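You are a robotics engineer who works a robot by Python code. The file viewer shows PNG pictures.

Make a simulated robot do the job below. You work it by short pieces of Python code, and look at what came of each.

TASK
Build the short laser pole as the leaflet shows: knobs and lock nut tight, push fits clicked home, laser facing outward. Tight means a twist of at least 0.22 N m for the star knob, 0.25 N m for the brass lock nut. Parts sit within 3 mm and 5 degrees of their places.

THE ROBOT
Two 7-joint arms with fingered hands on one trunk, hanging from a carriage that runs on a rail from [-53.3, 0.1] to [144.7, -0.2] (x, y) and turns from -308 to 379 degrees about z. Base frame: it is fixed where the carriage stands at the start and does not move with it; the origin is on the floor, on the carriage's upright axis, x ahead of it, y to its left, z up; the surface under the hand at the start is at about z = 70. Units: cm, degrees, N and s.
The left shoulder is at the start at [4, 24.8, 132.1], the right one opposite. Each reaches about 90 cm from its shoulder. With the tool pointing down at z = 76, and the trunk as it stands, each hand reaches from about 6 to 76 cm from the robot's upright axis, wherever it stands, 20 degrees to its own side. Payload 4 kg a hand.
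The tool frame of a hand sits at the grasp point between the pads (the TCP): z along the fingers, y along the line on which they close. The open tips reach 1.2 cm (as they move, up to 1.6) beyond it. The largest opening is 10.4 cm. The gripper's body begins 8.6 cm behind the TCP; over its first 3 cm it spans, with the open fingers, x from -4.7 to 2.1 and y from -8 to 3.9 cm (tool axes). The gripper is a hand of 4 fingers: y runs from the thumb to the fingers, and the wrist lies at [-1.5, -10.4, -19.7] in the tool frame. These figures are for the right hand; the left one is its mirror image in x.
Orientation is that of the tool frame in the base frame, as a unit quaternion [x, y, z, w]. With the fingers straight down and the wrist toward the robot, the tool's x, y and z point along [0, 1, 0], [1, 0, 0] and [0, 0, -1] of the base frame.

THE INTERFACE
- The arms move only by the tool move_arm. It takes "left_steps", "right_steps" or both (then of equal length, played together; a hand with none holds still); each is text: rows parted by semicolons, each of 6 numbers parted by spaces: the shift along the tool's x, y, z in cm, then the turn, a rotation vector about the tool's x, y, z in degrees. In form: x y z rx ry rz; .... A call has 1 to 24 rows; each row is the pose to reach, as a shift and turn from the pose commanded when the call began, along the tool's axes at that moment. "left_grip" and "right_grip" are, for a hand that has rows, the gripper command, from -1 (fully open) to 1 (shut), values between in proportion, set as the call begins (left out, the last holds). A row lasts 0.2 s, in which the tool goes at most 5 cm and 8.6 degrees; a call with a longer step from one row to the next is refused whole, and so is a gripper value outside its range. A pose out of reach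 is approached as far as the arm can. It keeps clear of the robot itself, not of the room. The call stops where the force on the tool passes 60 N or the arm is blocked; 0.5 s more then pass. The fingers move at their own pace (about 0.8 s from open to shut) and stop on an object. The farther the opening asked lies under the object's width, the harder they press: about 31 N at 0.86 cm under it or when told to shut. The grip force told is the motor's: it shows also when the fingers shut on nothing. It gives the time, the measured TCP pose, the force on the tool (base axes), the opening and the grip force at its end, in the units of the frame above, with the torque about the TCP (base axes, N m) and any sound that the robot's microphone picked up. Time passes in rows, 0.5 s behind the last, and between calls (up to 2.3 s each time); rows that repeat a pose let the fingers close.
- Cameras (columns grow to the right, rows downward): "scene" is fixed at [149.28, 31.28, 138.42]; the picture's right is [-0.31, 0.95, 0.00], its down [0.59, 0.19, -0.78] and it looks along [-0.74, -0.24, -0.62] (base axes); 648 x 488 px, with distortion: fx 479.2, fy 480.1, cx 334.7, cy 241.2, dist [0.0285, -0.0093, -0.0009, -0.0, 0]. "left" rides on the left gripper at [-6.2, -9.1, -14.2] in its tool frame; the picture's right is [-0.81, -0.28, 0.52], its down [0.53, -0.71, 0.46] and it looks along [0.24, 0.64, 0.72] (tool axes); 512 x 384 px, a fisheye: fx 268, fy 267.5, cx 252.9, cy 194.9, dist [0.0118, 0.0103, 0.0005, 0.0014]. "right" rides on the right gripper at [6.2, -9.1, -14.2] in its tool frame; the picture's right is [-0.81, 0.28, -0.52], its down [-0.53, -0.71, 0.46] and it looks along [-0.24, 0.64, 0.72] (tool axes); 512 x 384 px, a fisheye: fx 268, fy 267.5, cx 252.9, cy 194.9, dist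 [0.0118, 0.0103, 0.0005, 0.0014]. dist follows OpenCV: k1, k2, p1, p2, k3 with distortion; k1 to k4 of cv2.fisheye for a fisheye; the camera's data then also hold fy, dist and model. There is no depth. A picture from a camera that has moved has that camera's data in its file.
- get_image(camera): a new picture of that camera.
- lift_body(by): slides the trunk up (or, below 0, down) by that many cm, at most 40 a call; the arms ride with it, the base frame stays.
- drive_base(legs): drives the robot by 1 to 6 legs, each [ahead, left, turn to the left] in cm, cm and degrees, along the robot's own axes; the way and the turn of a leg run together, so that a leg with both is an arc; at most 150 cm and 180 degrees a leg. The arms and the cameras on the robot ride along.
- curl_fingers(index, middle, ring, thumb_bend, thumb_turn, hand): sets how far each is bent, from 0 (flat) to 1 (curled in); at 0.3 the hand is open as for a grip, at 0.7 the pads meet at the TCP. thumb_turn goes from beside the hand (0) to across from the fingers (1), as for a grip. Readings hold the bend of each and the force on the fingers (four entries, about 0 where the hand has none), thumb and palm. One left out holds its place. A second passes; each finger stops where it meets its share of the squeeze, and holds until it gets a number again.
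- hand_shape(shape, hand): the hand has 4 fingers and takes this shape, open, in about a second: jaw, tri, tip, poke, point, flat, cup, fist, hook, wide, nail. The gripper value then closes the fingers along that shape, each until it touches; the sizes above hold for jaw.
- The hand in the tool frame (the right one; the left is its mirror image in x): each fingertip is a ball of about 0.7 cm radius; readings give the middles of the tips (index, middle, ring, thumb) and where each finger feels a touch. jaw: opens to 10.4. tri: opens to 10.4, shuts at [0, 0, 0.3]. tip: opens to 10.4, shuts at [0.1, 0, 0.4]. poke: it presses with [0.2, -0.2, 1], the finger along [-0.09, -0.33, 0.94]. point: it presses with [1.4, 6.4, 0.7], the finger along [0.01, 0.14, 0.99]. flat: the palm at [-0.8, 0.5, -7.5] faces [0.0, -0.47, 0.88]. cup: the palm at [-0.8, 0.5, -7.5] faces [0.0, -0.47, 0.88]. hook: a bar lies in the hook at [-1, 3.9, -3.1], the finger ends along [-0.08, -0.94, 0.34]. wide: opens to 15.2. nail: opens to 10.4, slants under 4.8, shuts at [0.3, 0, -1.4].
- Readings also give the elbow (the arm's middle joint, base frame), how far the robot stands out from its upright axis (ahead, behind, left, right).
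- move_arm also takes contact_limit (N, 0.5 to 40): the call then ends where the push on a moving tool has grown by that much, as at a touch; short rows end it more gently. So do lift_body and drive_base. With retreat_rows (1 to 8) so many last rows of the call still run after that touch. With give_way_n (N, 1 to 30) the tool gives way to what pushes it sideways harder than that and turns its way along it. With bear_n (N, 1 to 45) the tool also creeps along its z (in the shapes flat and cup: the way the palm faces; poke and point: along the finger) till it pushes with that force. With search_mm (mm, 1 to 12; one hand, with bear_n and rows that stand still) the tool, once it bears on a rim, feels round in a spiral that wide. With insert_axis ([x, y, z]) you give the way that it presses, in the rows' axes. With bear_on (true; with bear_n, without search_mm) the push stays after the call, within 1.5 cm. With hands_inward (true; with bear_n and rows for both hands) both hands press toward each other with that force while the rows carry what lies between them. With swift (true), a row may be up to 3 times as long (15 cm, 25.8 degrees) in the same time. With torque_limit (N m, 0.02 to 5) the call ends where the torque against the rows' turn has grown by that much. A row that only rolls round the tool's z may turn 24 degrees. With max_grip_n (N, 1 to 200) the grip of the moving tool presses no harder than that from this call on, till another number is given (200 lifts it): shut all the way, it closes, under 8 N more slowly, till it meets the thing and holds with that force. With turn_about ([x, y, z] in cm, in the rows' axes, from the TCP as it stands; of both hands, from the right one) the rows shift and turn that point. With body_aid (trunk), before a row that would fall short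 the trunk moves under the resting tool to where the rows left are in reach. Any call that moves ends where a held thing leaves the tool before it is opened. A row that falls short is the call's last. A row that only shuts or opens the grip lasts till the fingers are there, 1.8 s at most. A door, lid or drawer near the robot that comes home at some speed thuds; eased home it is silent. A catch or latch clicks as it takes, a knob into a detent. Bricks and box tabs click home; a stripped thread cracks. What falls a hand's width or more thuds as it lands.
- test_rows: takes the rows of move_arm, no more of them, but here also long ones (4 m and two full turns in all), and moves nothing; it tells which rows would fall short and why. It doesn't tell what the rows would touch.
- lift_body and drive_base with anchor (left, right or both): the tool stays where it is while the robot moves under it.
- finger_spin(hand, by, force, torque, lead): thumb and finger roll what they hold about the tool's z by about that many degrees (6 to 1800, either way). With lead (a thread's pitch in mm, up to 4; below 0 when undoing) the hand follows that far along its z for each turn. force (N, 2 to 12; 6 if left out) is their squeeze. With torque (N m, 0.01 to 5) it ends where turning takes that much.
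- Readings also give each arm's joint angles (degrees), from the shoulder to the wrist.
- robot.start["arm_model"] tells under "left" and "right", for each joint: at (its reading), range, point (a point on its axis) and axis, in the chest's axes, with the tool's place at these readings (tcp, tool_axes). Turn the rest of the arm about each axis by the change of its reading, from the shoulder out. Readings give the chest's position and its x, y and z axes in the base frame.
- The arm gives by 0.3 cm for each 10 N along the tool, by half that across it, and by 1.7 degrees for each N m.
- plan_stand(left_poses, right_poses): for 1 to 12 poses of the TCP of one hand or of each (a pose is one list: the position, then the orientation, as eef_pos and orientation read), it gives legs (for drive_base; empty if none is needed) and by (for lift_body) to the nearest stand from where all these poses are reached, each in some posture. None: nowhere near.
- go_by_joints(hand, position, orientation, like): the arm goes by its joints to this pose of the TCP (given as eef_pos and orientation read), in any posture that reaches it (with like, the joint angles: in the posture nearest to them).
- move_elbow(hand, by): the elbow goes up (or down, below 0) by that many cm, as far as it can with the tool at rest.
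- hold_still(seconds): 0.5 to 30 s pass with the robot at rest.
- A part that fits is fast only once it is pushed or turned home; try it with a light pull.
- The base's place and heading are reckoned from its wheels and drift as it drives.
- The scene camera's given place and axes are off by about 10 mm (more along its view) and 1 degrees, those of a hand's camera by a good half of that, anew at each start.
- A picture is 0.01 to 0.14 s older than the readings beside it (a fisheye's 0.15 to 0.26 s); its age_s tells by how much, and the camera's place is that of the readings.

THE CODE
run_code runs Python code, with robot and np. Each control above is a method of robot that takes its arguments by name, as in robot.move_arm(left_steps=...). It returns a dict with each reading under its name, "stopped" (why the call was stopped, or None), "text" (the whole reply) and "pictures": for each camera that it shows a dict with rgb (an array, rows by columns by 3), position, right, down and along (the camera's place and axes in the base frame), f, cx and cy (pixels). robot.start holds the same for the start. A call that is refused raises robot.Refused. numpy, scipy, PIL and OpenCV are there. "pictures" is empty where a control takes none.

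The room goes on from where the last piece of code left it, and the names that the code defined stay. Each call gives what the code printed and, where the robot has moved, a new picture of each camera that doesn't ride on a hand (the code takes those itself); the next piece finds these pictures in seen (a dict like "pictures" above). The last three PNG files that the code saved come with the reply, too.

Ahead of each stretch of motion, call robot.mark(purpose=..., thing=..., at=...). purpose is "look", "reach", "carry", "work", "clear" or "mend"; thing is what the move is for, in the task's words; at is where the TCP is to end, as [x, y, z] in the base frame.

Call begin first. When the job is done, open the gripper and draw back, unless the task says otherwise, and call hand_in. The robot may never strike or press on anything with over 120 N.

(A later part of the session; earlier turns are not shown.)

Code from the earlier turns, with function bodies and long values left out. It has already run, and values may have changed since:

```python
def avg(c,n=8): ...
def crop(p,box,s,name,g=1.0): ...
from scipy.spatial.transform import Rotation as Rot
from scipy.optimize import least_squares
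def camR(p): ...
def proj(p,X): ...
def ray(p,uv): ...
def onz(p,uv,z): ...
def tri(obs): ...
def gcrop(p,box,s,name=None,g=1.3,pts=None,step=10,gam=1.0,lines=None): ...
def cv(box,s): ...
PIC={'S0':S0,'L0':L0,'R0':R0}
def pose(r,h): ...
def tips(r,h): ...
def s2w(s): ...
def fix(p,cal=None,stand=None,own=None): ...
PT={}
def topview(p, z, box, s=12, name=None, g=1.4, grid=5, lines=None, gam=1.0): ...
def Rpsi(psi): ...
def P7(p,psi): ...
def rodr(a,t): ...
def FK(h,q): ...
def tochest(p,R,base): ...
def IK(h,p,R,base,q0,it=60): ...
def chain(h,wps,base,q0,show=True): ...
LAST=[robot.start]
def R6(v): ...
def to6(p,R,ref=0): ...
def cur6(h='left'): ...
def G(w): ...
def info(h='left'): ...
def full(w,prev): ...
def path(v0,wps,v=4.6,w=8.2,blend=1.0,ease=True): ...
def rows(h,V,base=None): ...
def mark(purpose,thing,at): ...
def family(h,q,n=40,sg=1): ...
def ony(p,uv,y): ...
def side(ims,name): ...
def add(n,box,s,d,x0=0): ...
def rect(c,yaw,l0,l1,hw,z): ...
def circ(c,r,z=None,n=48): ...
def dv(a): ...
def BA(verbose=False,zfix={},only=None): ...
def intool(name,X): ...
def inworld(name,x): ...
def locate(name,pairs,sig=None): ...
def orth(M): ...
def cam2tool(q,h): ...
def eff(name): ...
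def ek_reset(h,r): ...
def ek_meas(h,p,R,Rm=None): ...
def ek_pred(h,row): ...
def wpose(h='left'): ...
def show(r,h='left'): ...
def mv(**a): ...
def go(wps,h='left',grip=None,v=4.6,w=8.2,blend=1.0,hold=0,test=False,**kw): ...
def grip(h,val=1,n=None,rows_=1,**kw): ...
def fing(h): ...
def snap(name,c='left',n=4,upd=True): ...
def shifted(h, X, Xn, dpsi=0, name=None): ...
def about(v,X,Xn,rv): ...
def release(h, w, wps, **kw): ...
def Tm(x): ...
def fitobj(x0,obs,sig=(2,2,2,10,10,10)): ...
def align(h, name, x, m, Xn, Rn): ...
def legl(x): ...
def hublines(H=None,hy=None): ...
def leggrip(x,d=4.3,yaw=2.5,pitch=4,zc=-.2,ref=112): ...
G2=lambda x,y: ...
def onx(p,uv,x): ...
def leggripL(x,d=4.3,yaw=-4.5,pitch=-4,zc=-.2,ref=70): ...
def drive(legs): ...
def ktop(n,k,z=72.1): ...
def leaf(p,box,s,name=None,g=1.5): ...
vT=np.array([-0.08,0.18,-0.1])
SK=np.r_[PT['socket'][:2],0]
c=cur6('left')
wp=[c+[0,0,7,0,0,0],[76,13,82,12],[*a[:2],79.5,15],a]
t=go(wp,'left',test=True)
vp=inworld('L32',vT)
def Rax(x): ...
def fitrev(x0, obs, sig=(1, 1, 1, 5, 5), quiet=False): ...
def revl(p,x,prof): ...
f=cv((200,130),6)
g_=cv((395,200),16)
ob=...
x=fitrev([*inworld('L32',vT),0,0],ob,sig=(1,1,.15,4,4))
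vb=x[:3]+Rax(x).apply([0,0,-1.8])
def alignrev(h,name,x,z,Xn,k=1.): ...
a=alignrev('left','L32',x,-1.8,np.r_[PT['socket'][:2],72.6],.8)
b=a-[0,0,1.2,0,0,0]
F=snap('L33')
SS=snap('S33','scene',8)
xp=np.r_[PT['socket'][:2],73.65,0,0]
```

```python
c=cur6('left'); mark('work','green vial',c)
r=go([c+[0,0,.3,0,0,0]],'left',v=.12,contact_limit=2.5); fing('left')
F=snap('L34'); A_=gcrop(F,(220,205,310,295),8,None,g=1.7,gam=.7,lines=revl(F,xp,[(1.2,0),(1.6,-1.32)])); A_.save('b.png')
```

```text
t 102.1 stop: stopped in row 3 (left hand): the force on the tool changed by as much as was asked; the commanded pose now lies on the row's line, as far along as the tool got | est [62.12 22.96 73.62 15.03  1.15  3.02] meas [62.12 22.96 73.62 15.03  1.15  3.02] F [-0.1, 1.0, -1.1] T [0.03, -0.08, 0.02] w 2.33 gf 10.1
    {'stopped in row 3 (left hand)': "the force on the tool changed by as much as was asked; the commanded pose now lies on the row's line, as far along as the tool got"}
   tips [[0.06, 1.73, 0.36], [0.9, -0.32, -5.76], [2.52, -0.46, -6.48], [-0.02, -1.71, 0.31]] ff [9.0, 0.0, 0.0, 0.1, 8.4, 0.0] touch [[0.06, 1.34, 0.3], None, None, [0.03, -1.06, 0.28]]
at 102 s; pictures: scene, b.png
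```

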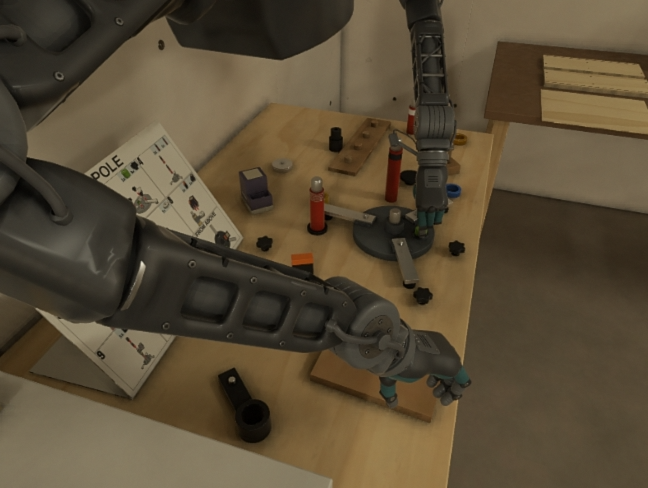

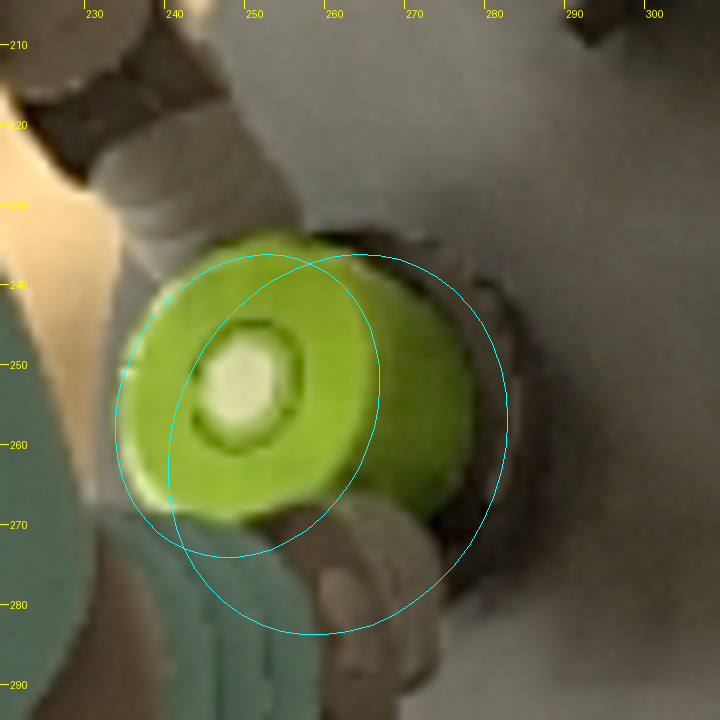

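```python
def star(c,ang,z=None):
    a=np.linspace(0,2*np.pi,73); r_=1.6+.2*np.cos(6*(a-np.radians(ang))); return np.c_[c[0]+r_*np.cos(a),c[1]+r_*np.sin(a),np.full(73,c[2] if z is None else z)]
def opn(h,w): r=mv(**{h+'_steps':'0 0 0 0 0 0',h+'_grip':G(w)}); show(r,h); return r
c=cur6('left'); K=PT['knob1']
mark('clear','green vial',c+[0,0,3,0,0,0]); opn('left',4.6)
mark('reach','star knob',K)
r=go([c+[0,0,3.5,0,0,0],[*K[:2],77.5,-12],[*K[:2],75,-19]],'left',v=3,hold=2)
F=snap('L35'); u=proj(F,K)[0].astype(int)
side([gcrop(F,(u[0]-45,u[1]-60,u[0]+45,u[1]+40),8,None,g=1.7,gam=.7,lines=[proj(F,star(K,11))]),gcrop(F,(250,100,512,384),2.8,None,g=1.5,step=20,pts=proj(F,np.array(list(PT.values()))))],'a.png')
```

```text
t 103.3 stop: None | est [62.04 23.04 73.62 15.02  1.17  3.02] meas [61.93 22.99 73.55 14.94  1.15  3.01] F [0.35, 0.27, 0.01] T [0.03, -0.01, -0.01] w 4.67 gf 0.0
t 105.0 stop: None | est [ 63.77  31.37  74.98 -19.03  -0.01   0.05] meas [ 63.75  31.38  74.94 -19.14   0.03   0.16] F [0.12, 0.07, -0.29] T [0.03, 0.04, 0.03] w 4.73 gf 0.1
at 105 s; pictures: scene, a.png
```

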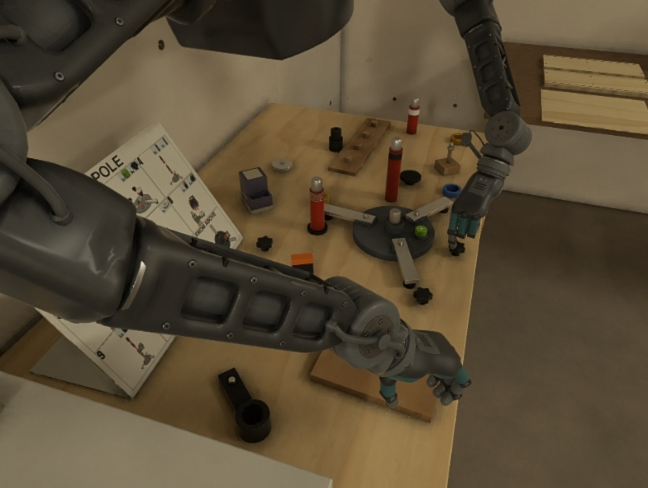

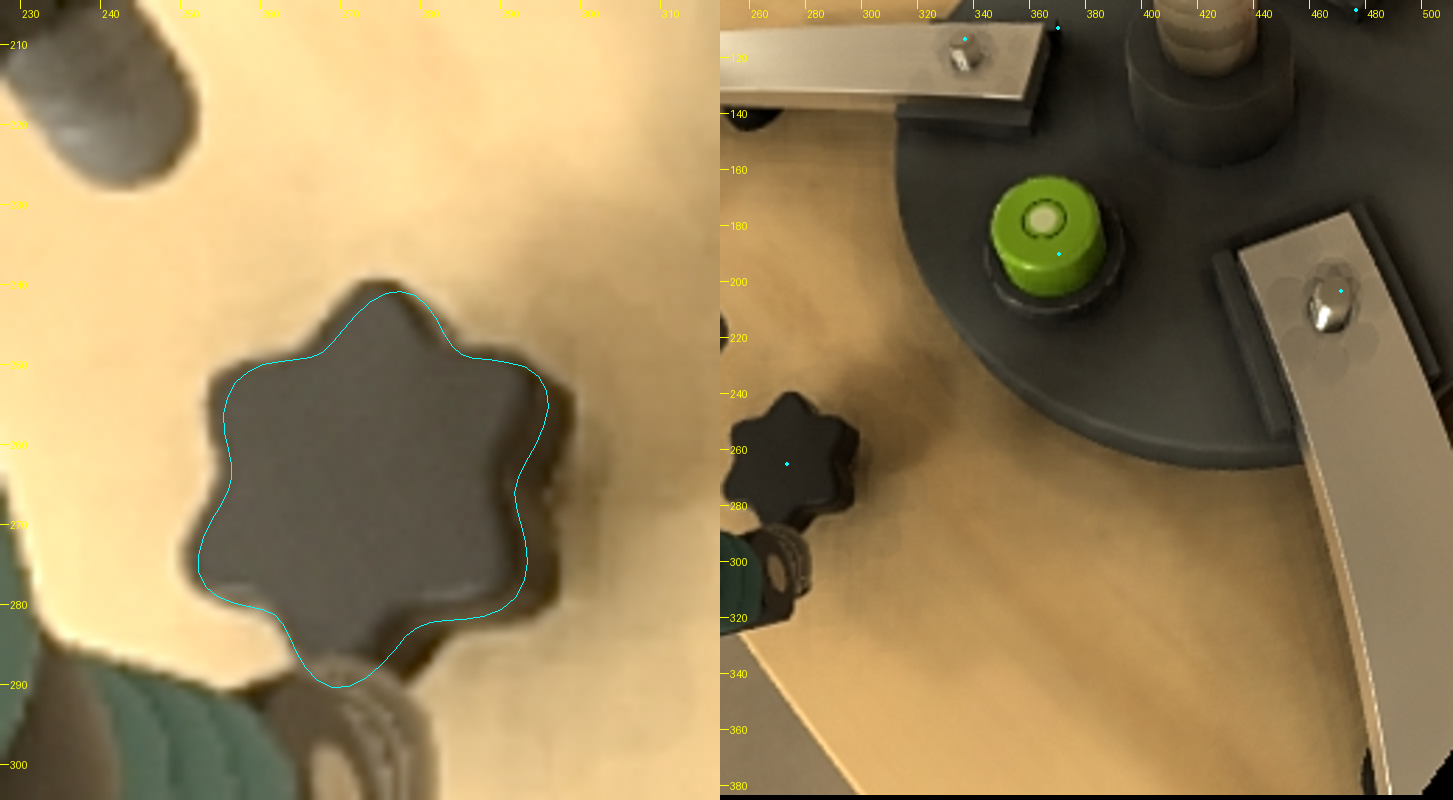

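```python
f=cv((u[0]-45,u[1]-60),8); K1=onz(F,f(356,481),72.1); print(K1,K)
g=np.r_[K1[:2],71.95,-19,0,0]
r=go([g],'left',v=1.6); assert not r['stopped']
r=grip('left',1,10,rows_=2)
F=snap('L36'); gcrop(F,(205,200,305,300),9,'a.png',g=1.7,gam=.7,lines=[proj(F,star(K1,11))])
```

```text
[63.9  31.43 72.1 ] [63.77 31.37 72.12]
t 105.8 stop: None | est [ 63.89  31.42  71.93 -18.99   0.02   0.05] meas [ 63.86  31.4   71.88 -18.98   0.12   0.23] F [0.6, 0.6, 0.6] T [0.0, -0.01, 0.03] w 4.73 gf 0.0
t 107.7 stop: None | est [ 63.88  31.42  71.93 -18.99   0.03   0.08] meas [ 63.87  31.4   71.91 -18.98   0.12   0.23] F [0.05, -0.08, 0.17] T [-0.04, -0.01, 0.01] w 2.85 gf 9.7
   tips [[-0.09, 1.99, 0.41], [0.81, -0.4, -5.39], [2.48, -0.57, -6.34], [0.04, -2.1, 0.29]] ff [9.6, 0.0, 0.0, 0.1, 9.8, 0.0] touch [[-0.11, 1.52, 0.39], None, None, [-0.06, -1.62, 0.32]]
at 108 s; pictures: scene, a.png
```

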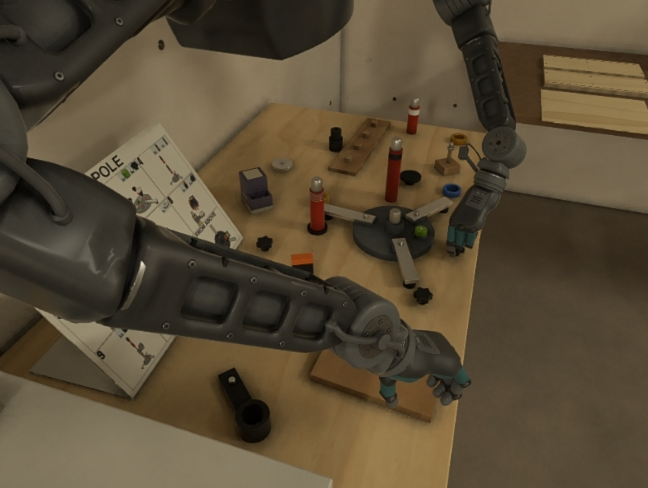

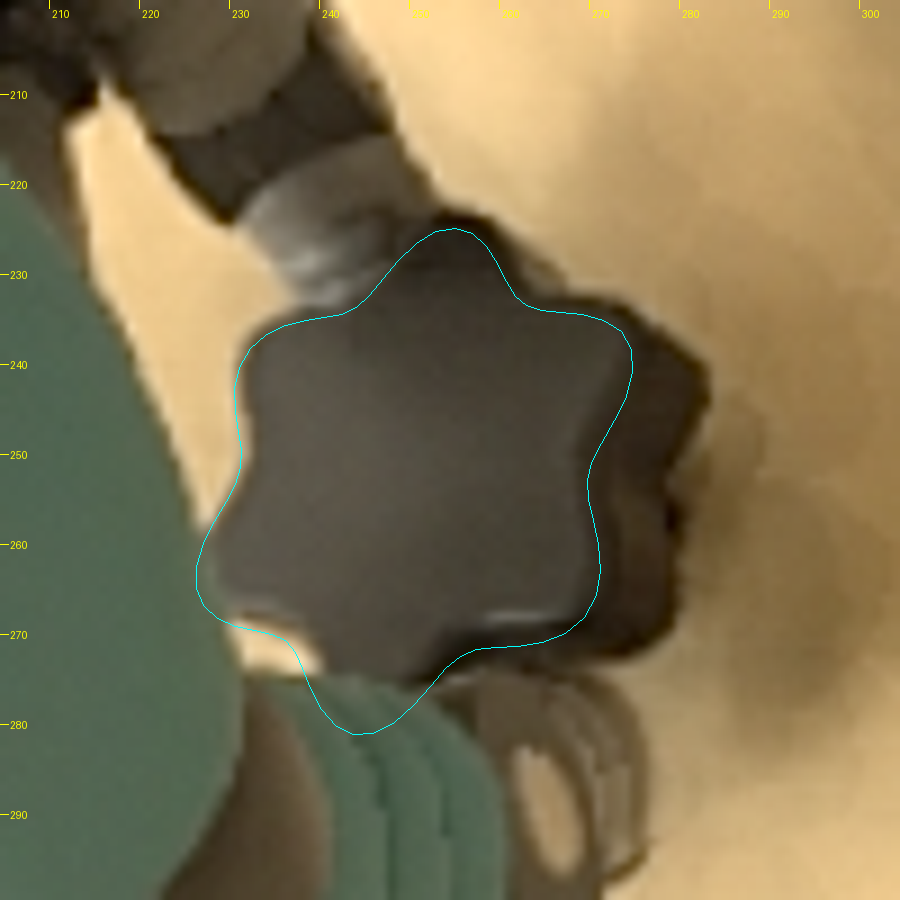

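```python
c=cur6('left'); Sd=PT['studC']; a=np.r_[Sd[:2],76.4,-52,0,0]
wp=[c+[0,0,5,-3,0,0],[*Sd[:2]+[1,1.5],79,-48],a]
t=go(wp,'left',test=True); assert 'every row' in t
mark('carry','star knob',a-[0,0,1,0,0,0]); r=go(wp,'left',v=3,hold=2); fing('left')
F=snap('L37'); SS=snap('S37','scene',8); kT=np.array([-.03,.03,-.17]); kp=inworld('L37',kT)
gcrop(F,(170,110,380,330),6,'a.png',g=1.5,gam=.7,step=20,pts=proj(F,np.array([PT[k] for k in('hubtop','rA1','rB1','rB2','studA','studB','studC')])),lines=[proj(F,star(kp,11-33)),proj(F,circ(kp,.8,kp[2]-2.1)),proj(F,circ(Sd,.4,72.85))])
gcrop(SS,(390,180,445,230),16,'b.png',g=2,lines=[proj(SS,star(kp,11-33)),proj(SS,circ(kp,.8,kp[2]-2.1))],pts=proj(SS,Sd))
```

```text
6 rows: every row is in reach
t 110.1 stop: None | est [ 55.96  20.98  76.45 -51.94  -0.03   0.03] meas [ 56.14  21.    76.58 -51.79   0.     0.  ] F [0.18, 0.23, -0.38] T [0.01, 0.02, 0.02] w 2.76 gf 9.6
   tips [[-0.09, 1.99, 0.41], [0.8, -0.12, -5.87], [2.58, -0.45, -6.62], [0.04, -2.1, 0.29]] ff [9.2, 0.0, 0.1, 0.0, 9.2, 0.1] touch [[-0.07, 1.57, 0.39], None, None, [0.04, -1.57, 0.31]]
at 110 s; pictures: scene, a.png, b.png
```

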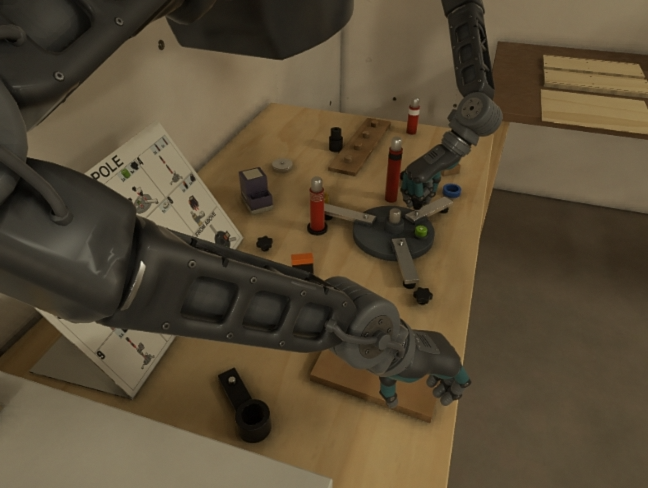

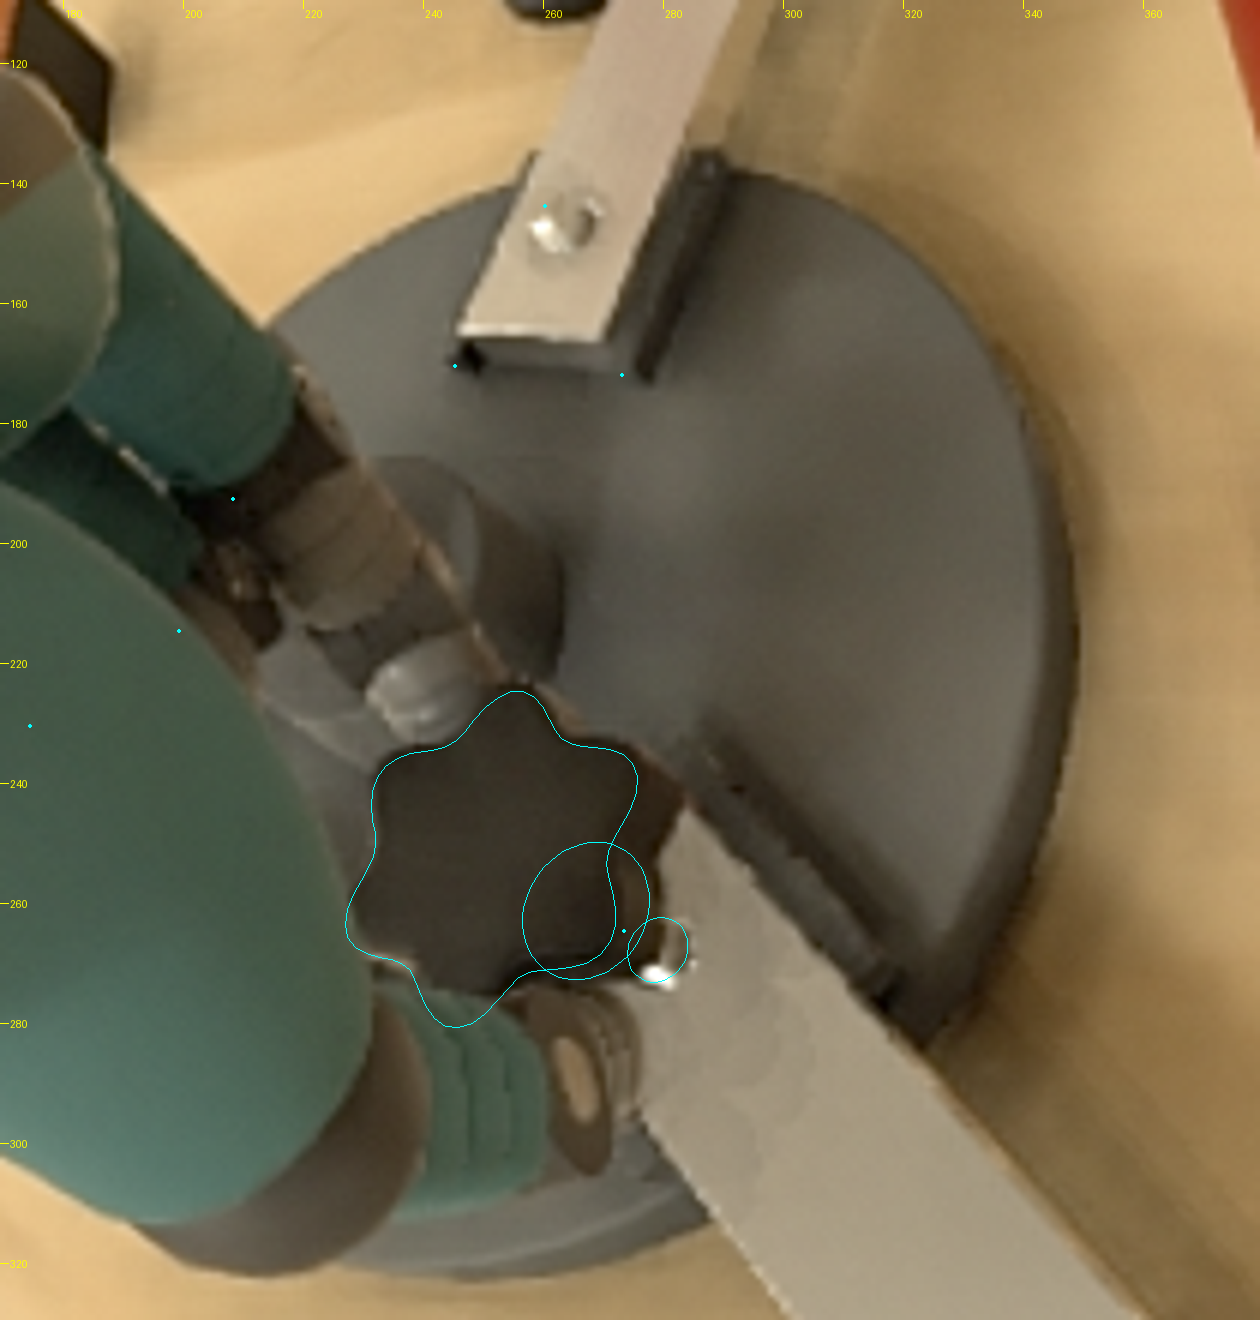

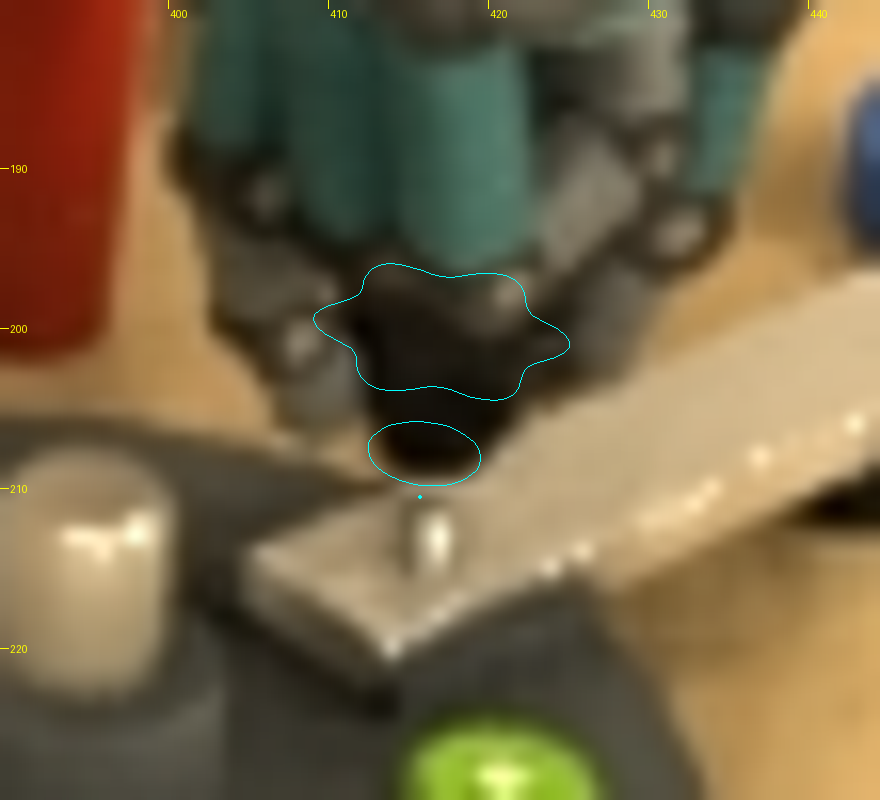

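```python
c=cur6('left'); b=c.copy(); b[:2]+=[-.03,-.08]; a=b.copy(); a[2]=76.0; b[2]=74.7
r=go([a,b],'left',v=.3,blend=.2,contact_limit=4); fing('left')
F=snap('L38'); SS=snap('S38','scene',8); kp=inworld('L38',kT)
side([gcrop(F,(205,200,305,300),8,None,g=1.7,gam=.7,lines=[proj(F,star(kp,11-33))]),gcrop(SS,(395,185,440,230),16,None,g=2,pts=proj(SS,Sd))],'a.png')
```

```text
t 111.7 stop: stopped in row 5 (left hand): the force on the tool changed by as much as was asked; the commanded pose now lies on the row's line, as far along as the tool got | est [ 55.83  20.91  75.51 -51.68   0.11   0.04] meas [ 55.83  20.91  75.51 -51.68   0.11   0.04] F [-0.1, -0.1, 1.0] T [-0.02, 0.03, 0.02] w 2.81 gf 10.4
    {'stopped in row 5 (left hand)': "the force on the tool changed by as much as was asked; the commanded pose now lies on the row's line, as far along as the tool got"}
   tips [[-0.09, 1.99, 0.41], [0.8, -0.12, -5.87], [2.58, -0.45, -6.62], [-0.09, -2.25, 0.28]] ff [9.7, 0.0, 0.0, 0.0, 9.5, 0.1] touch [[-0.11, 1.5, 0.4], None, None, [0.02, -1.61, 0.26]]
at 112 s; pictures: scene, a.png
```

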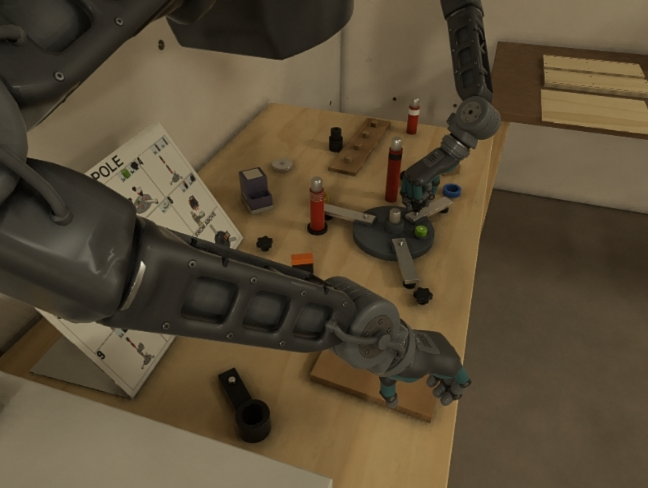

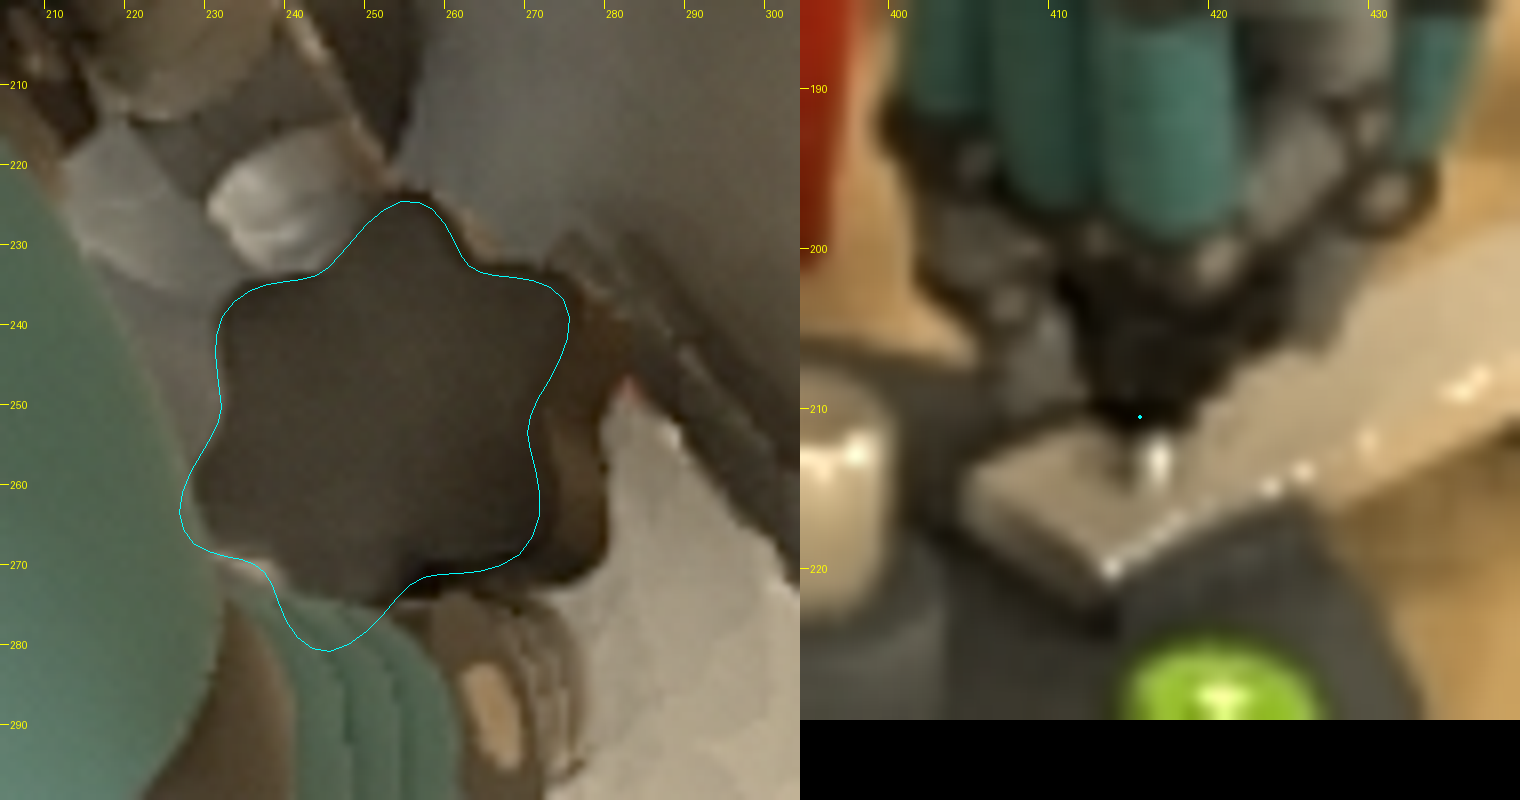

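```python
def spin(h,**kw):
    r=robot.finger_spin(hand=h,**kw); ek_reset(h,r); show(r,h); fing(h); return r
mark('work','star knob',cur6('left')-[0,0,.7,0,0,0])
r=spin('left',by=360,lead=1.25,torque=0.15,force=6)
F=snap('L39'); SS=snap('S39','scene',8); kp=inworld('L39',kT)
side([gcrop(F,(205,200,305,300),8,None,g=1.7,gam=.7,lines=[proj(F,star(kp,11-33))]),gcrop(SS,(395,185,440,230),16,None,g=2,pts=proj(SS,Sd))],'a.png')
```

```text
t 126.4 stop: None | est [ 55.86  20.86  75.54 -51.68   0.11   0.04] meas [ 55.86  20.86  75.54 -51.68   0.11   0.04] F [-0.5, 0.2, -0.5] T [0.02, 0.02, 0.0] w 3.78 gf 0.1
    {'fingers rolled': 363.0, 'strokes': 7}
   tips [[-0.04, 2.49, 0.41], [0.75, -0.21, -5.18], [2.53, -0.44, -6.02], [0.0, -2.57, 0.28]] ff [0.1, 0.1, 0.0, 0.0, 0.1, 0.0] touch None
at 126 s; pictures: scene, a.png
```

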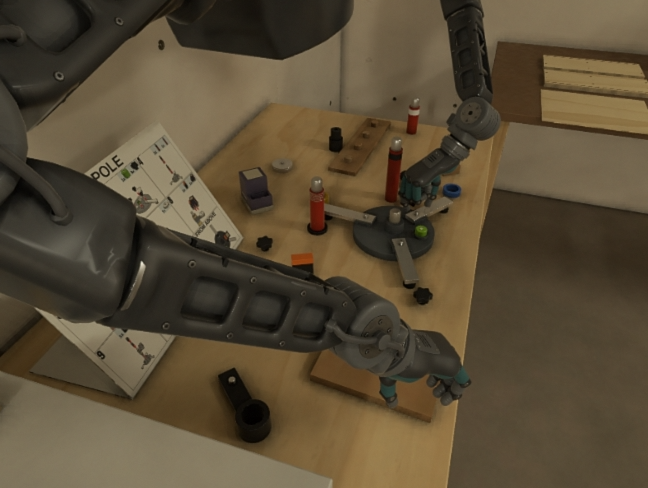

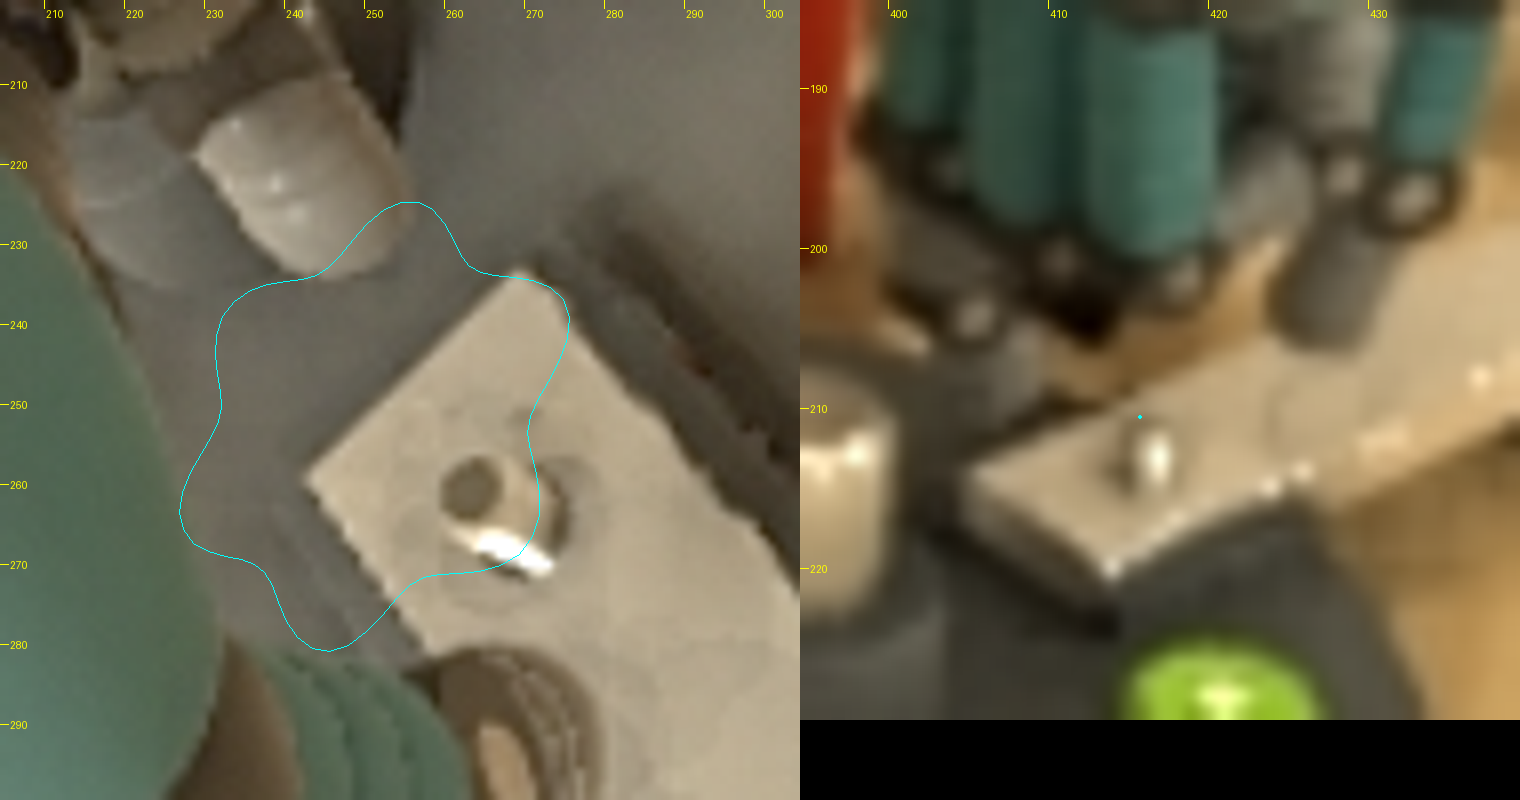

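```python
print(LAST[0]['text'][-500:])
gcrop(F,(0,0,512,384),2.6,'a.png',step=50,g=1.5,gam=.8)
gcrop(SS,(370,160,480,240),10,'b.png',g=2)
R_=snap('R39','right'); gcrop(R_,(0,0,256,200),4,'c.png',step=50,g=1.5)
```

```text
0.1, 0.1]
right_fingertips: [[0.58, 3.15, 0.38], [-1.07, 3.11, 0.38], [-2.68, 3.13, -0.03], [0.0, -3.18, 0.31]]
right_joint angles: [-19.9, 82.2, -35.3, 121.1, 29.7, -14.5, 21.6]
right_elbow: [134.18, 2.83, 125.64]
trunk travel left (down, up): [-44.4, 31.9]
robot x, y, heading: [77.47, -0.31, 88.5]
stands out: [36.9, 9.4, 58.7, 64.1]
chest position: [77.34, -0.01, 132.2]
chest axes: [[0.0263, 0.9997, 0.0], [-0.9997, 0.0263, 0.0], [0.0, 0.0, 1.0]]
stops so far: 2
fingers rolled: 363.0
strokes: 7
at 126 s; pictures: a.png, b.png, c.png
```

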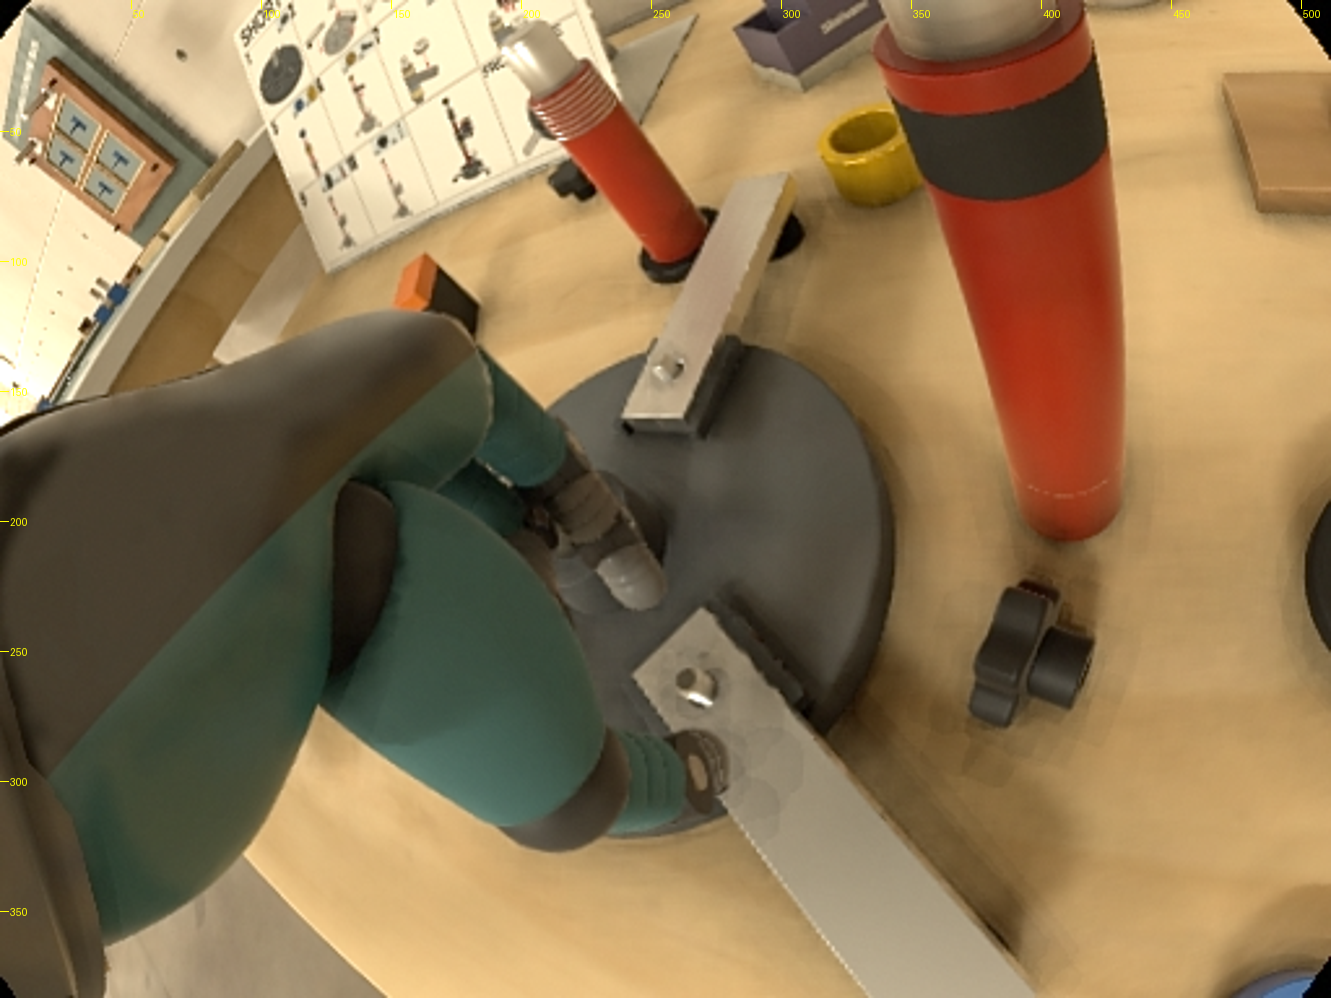

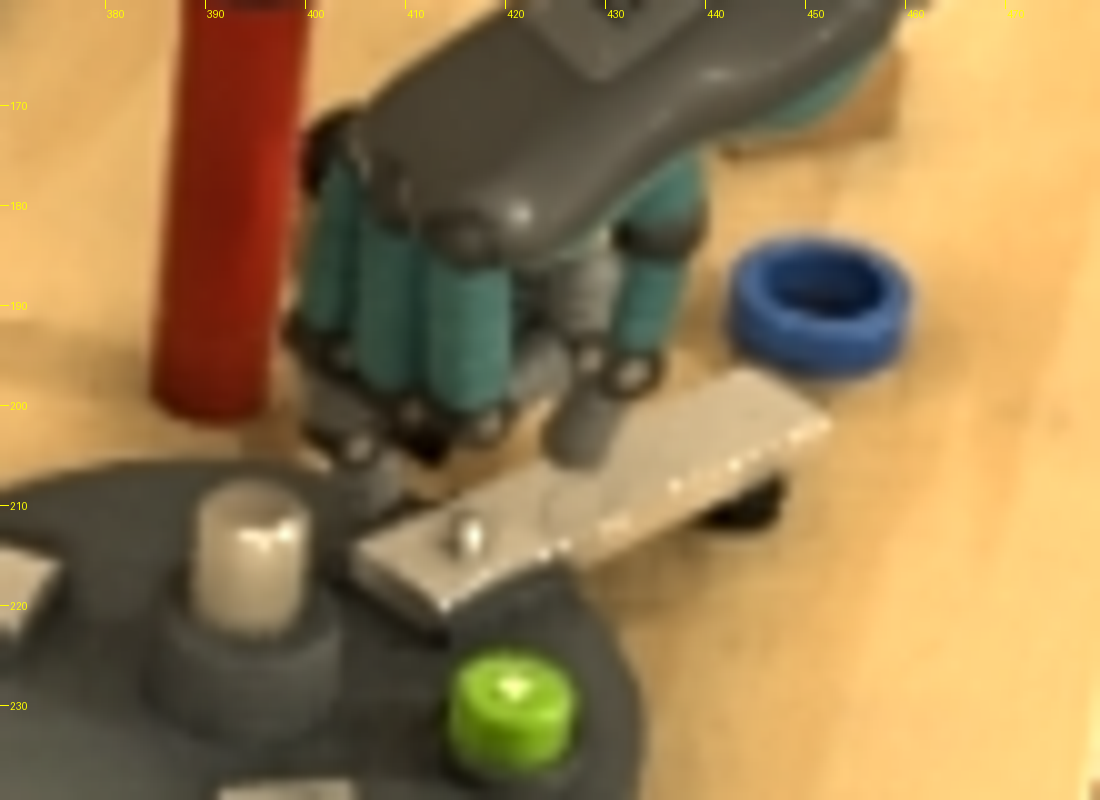

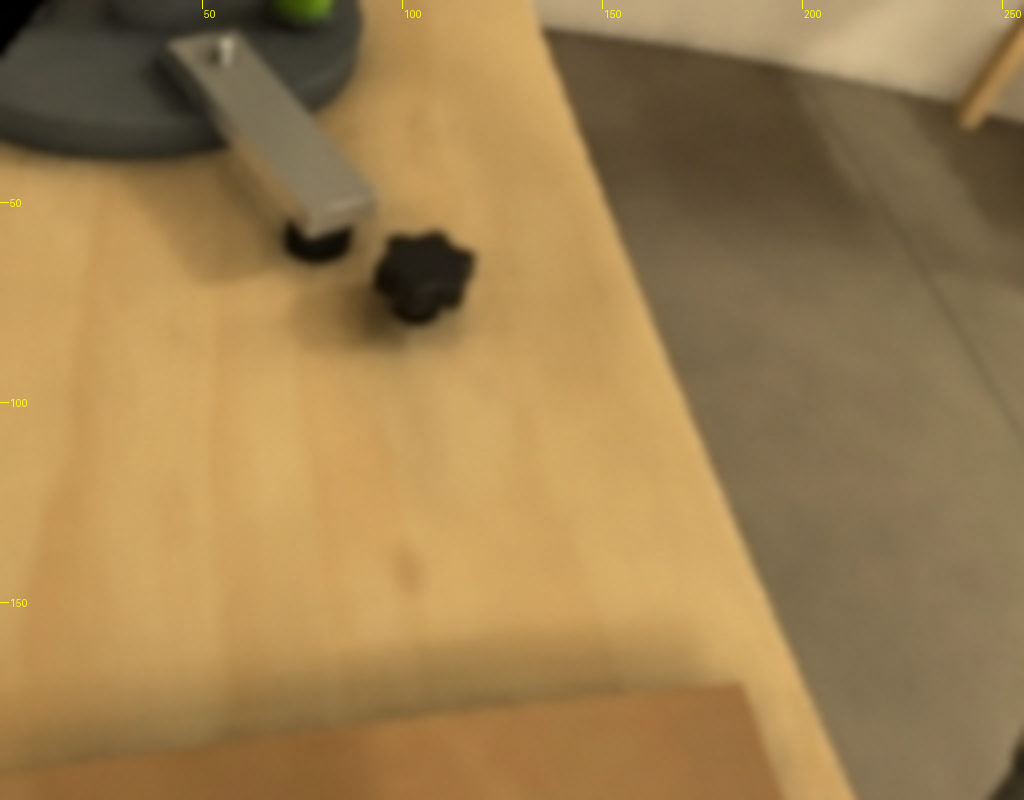

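```python
F=locate('L39',[('studC',cv((205,200),8)(471,488)),('studB',cv((0,0),2.6)(660,361))])
gcrop(F,(360,210,435,290),13,'a.png',g=1.8,gam=.7)
topview(F,71.55,(34,62,6,34),40,'b.png',grid=2)
```

```text
own [-0.16  0.09  0.02 -0.07  0.07 -0.02] res [0.42 0.43]
at 126 s; pictures: a.png, b.png
```

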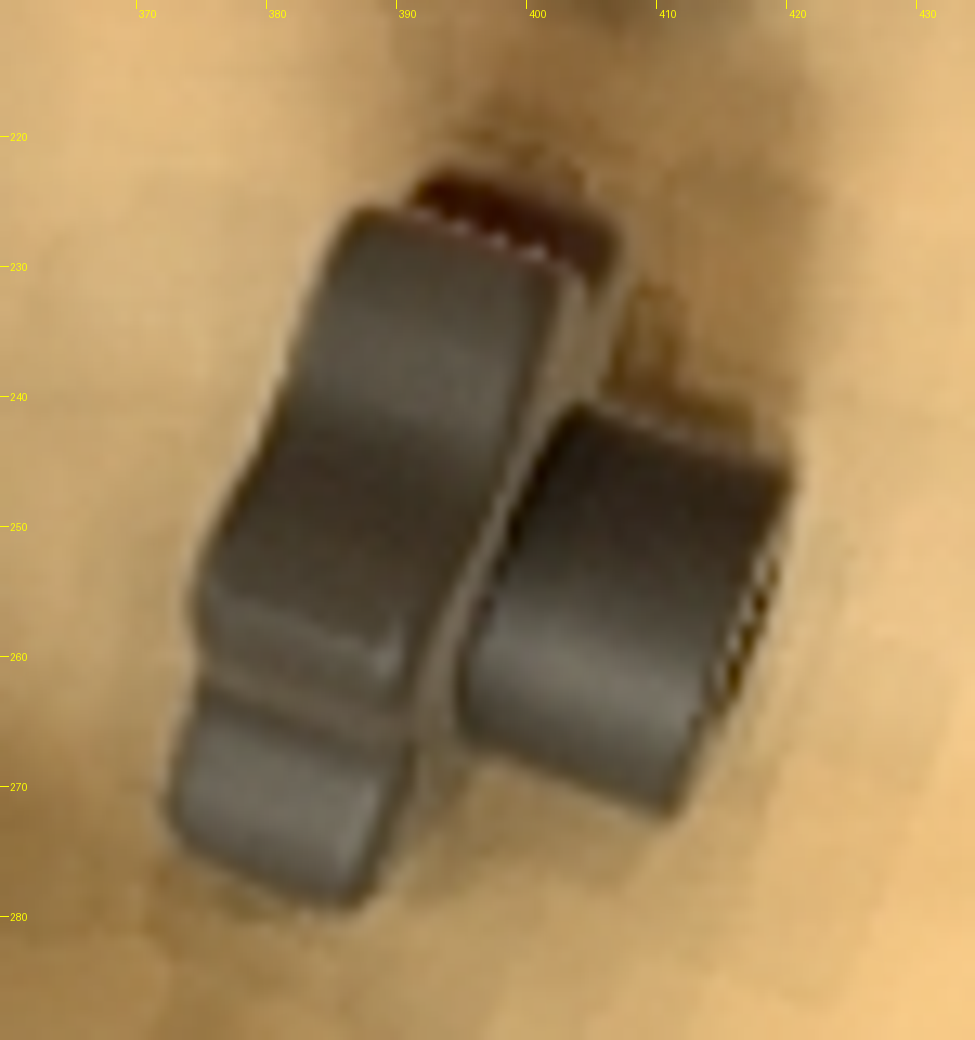

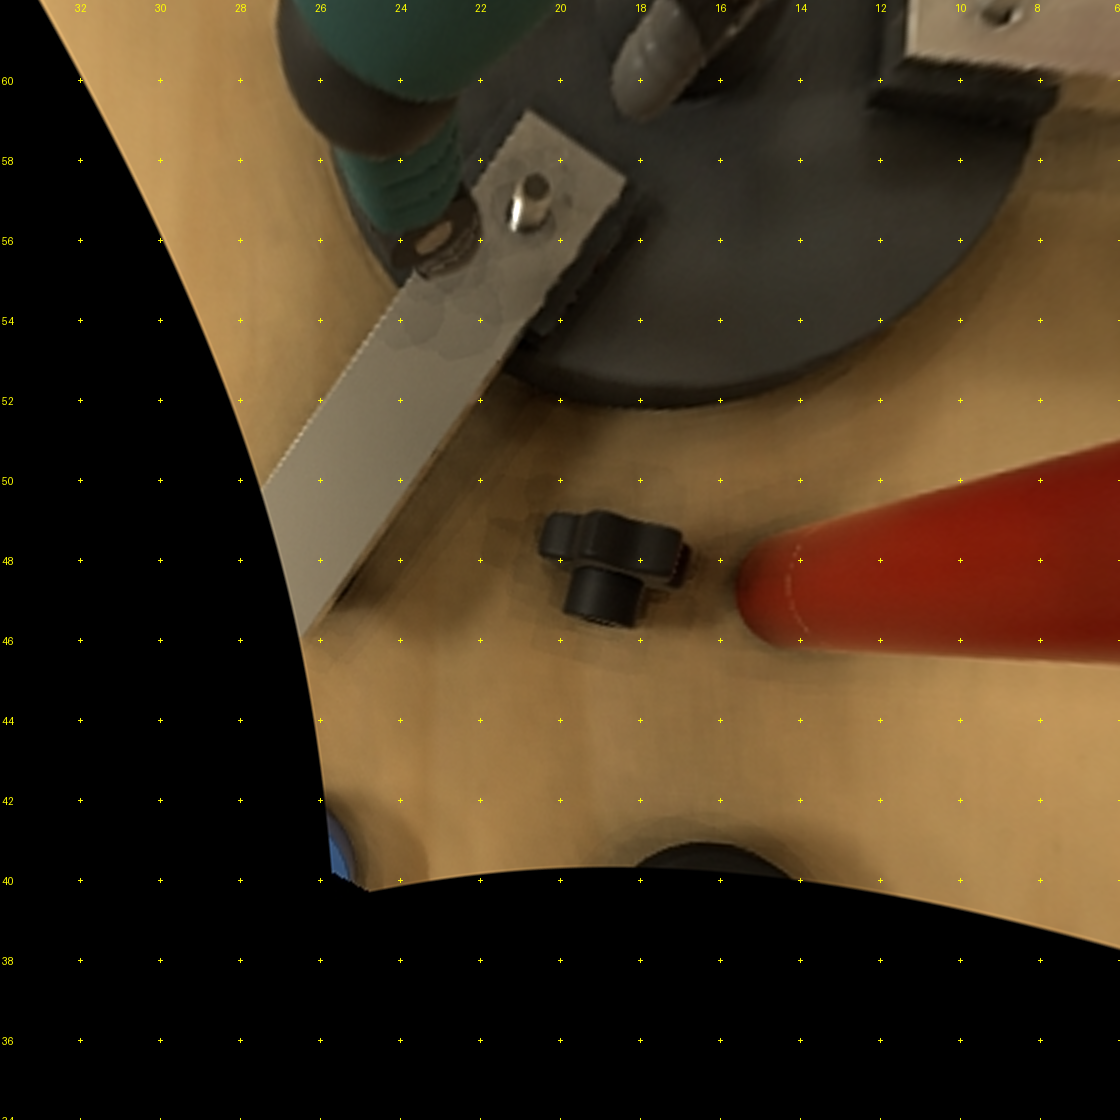

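```python
print(to6(*eff('L39'),-52),PT['studC'])
c=cur6('left'); K=PT['knob2']
wp=[c+[0,0,3.5,0,0,0],[70,26,80,-53],[*K[:2],77,-53],[*K[:2],75,-53]]
mark('reach','star knob',K)
r=go(wp,'left',grip=G(4.7),v=4,hold=2)
F=snap('L40'); u=proj(F,K)[0].astype(int)
side([gcrop(F,(u[0]-45,u[1]-60,u[0]+45,u[1]+40),8,None,g=1.7,gam=.7,lines=[proj(F,star(K,37))]),gcrop(F,(250,0,512,300),2.8,None,g=1.5,step=20,pts=proj(F,np.array(list(PT.values()))))],'a.png')
```

```text
[ 55.75  20.97  75.47 -51.67  -0.1   -0.02] [55.9  20.97 73.72]
t 128.8 stop: None | est [ 80.25  26.78  74.99 -53.12  -0.06   0.05] meas [ 80.17  26.73  75.   -53.24  -0.18   0.18] F [0.25, -0.12, -0.35] T [0.03, 0.01, 0.02] w 4.66 gf 0.0
at 129 s; pictures: scene, a.png
```

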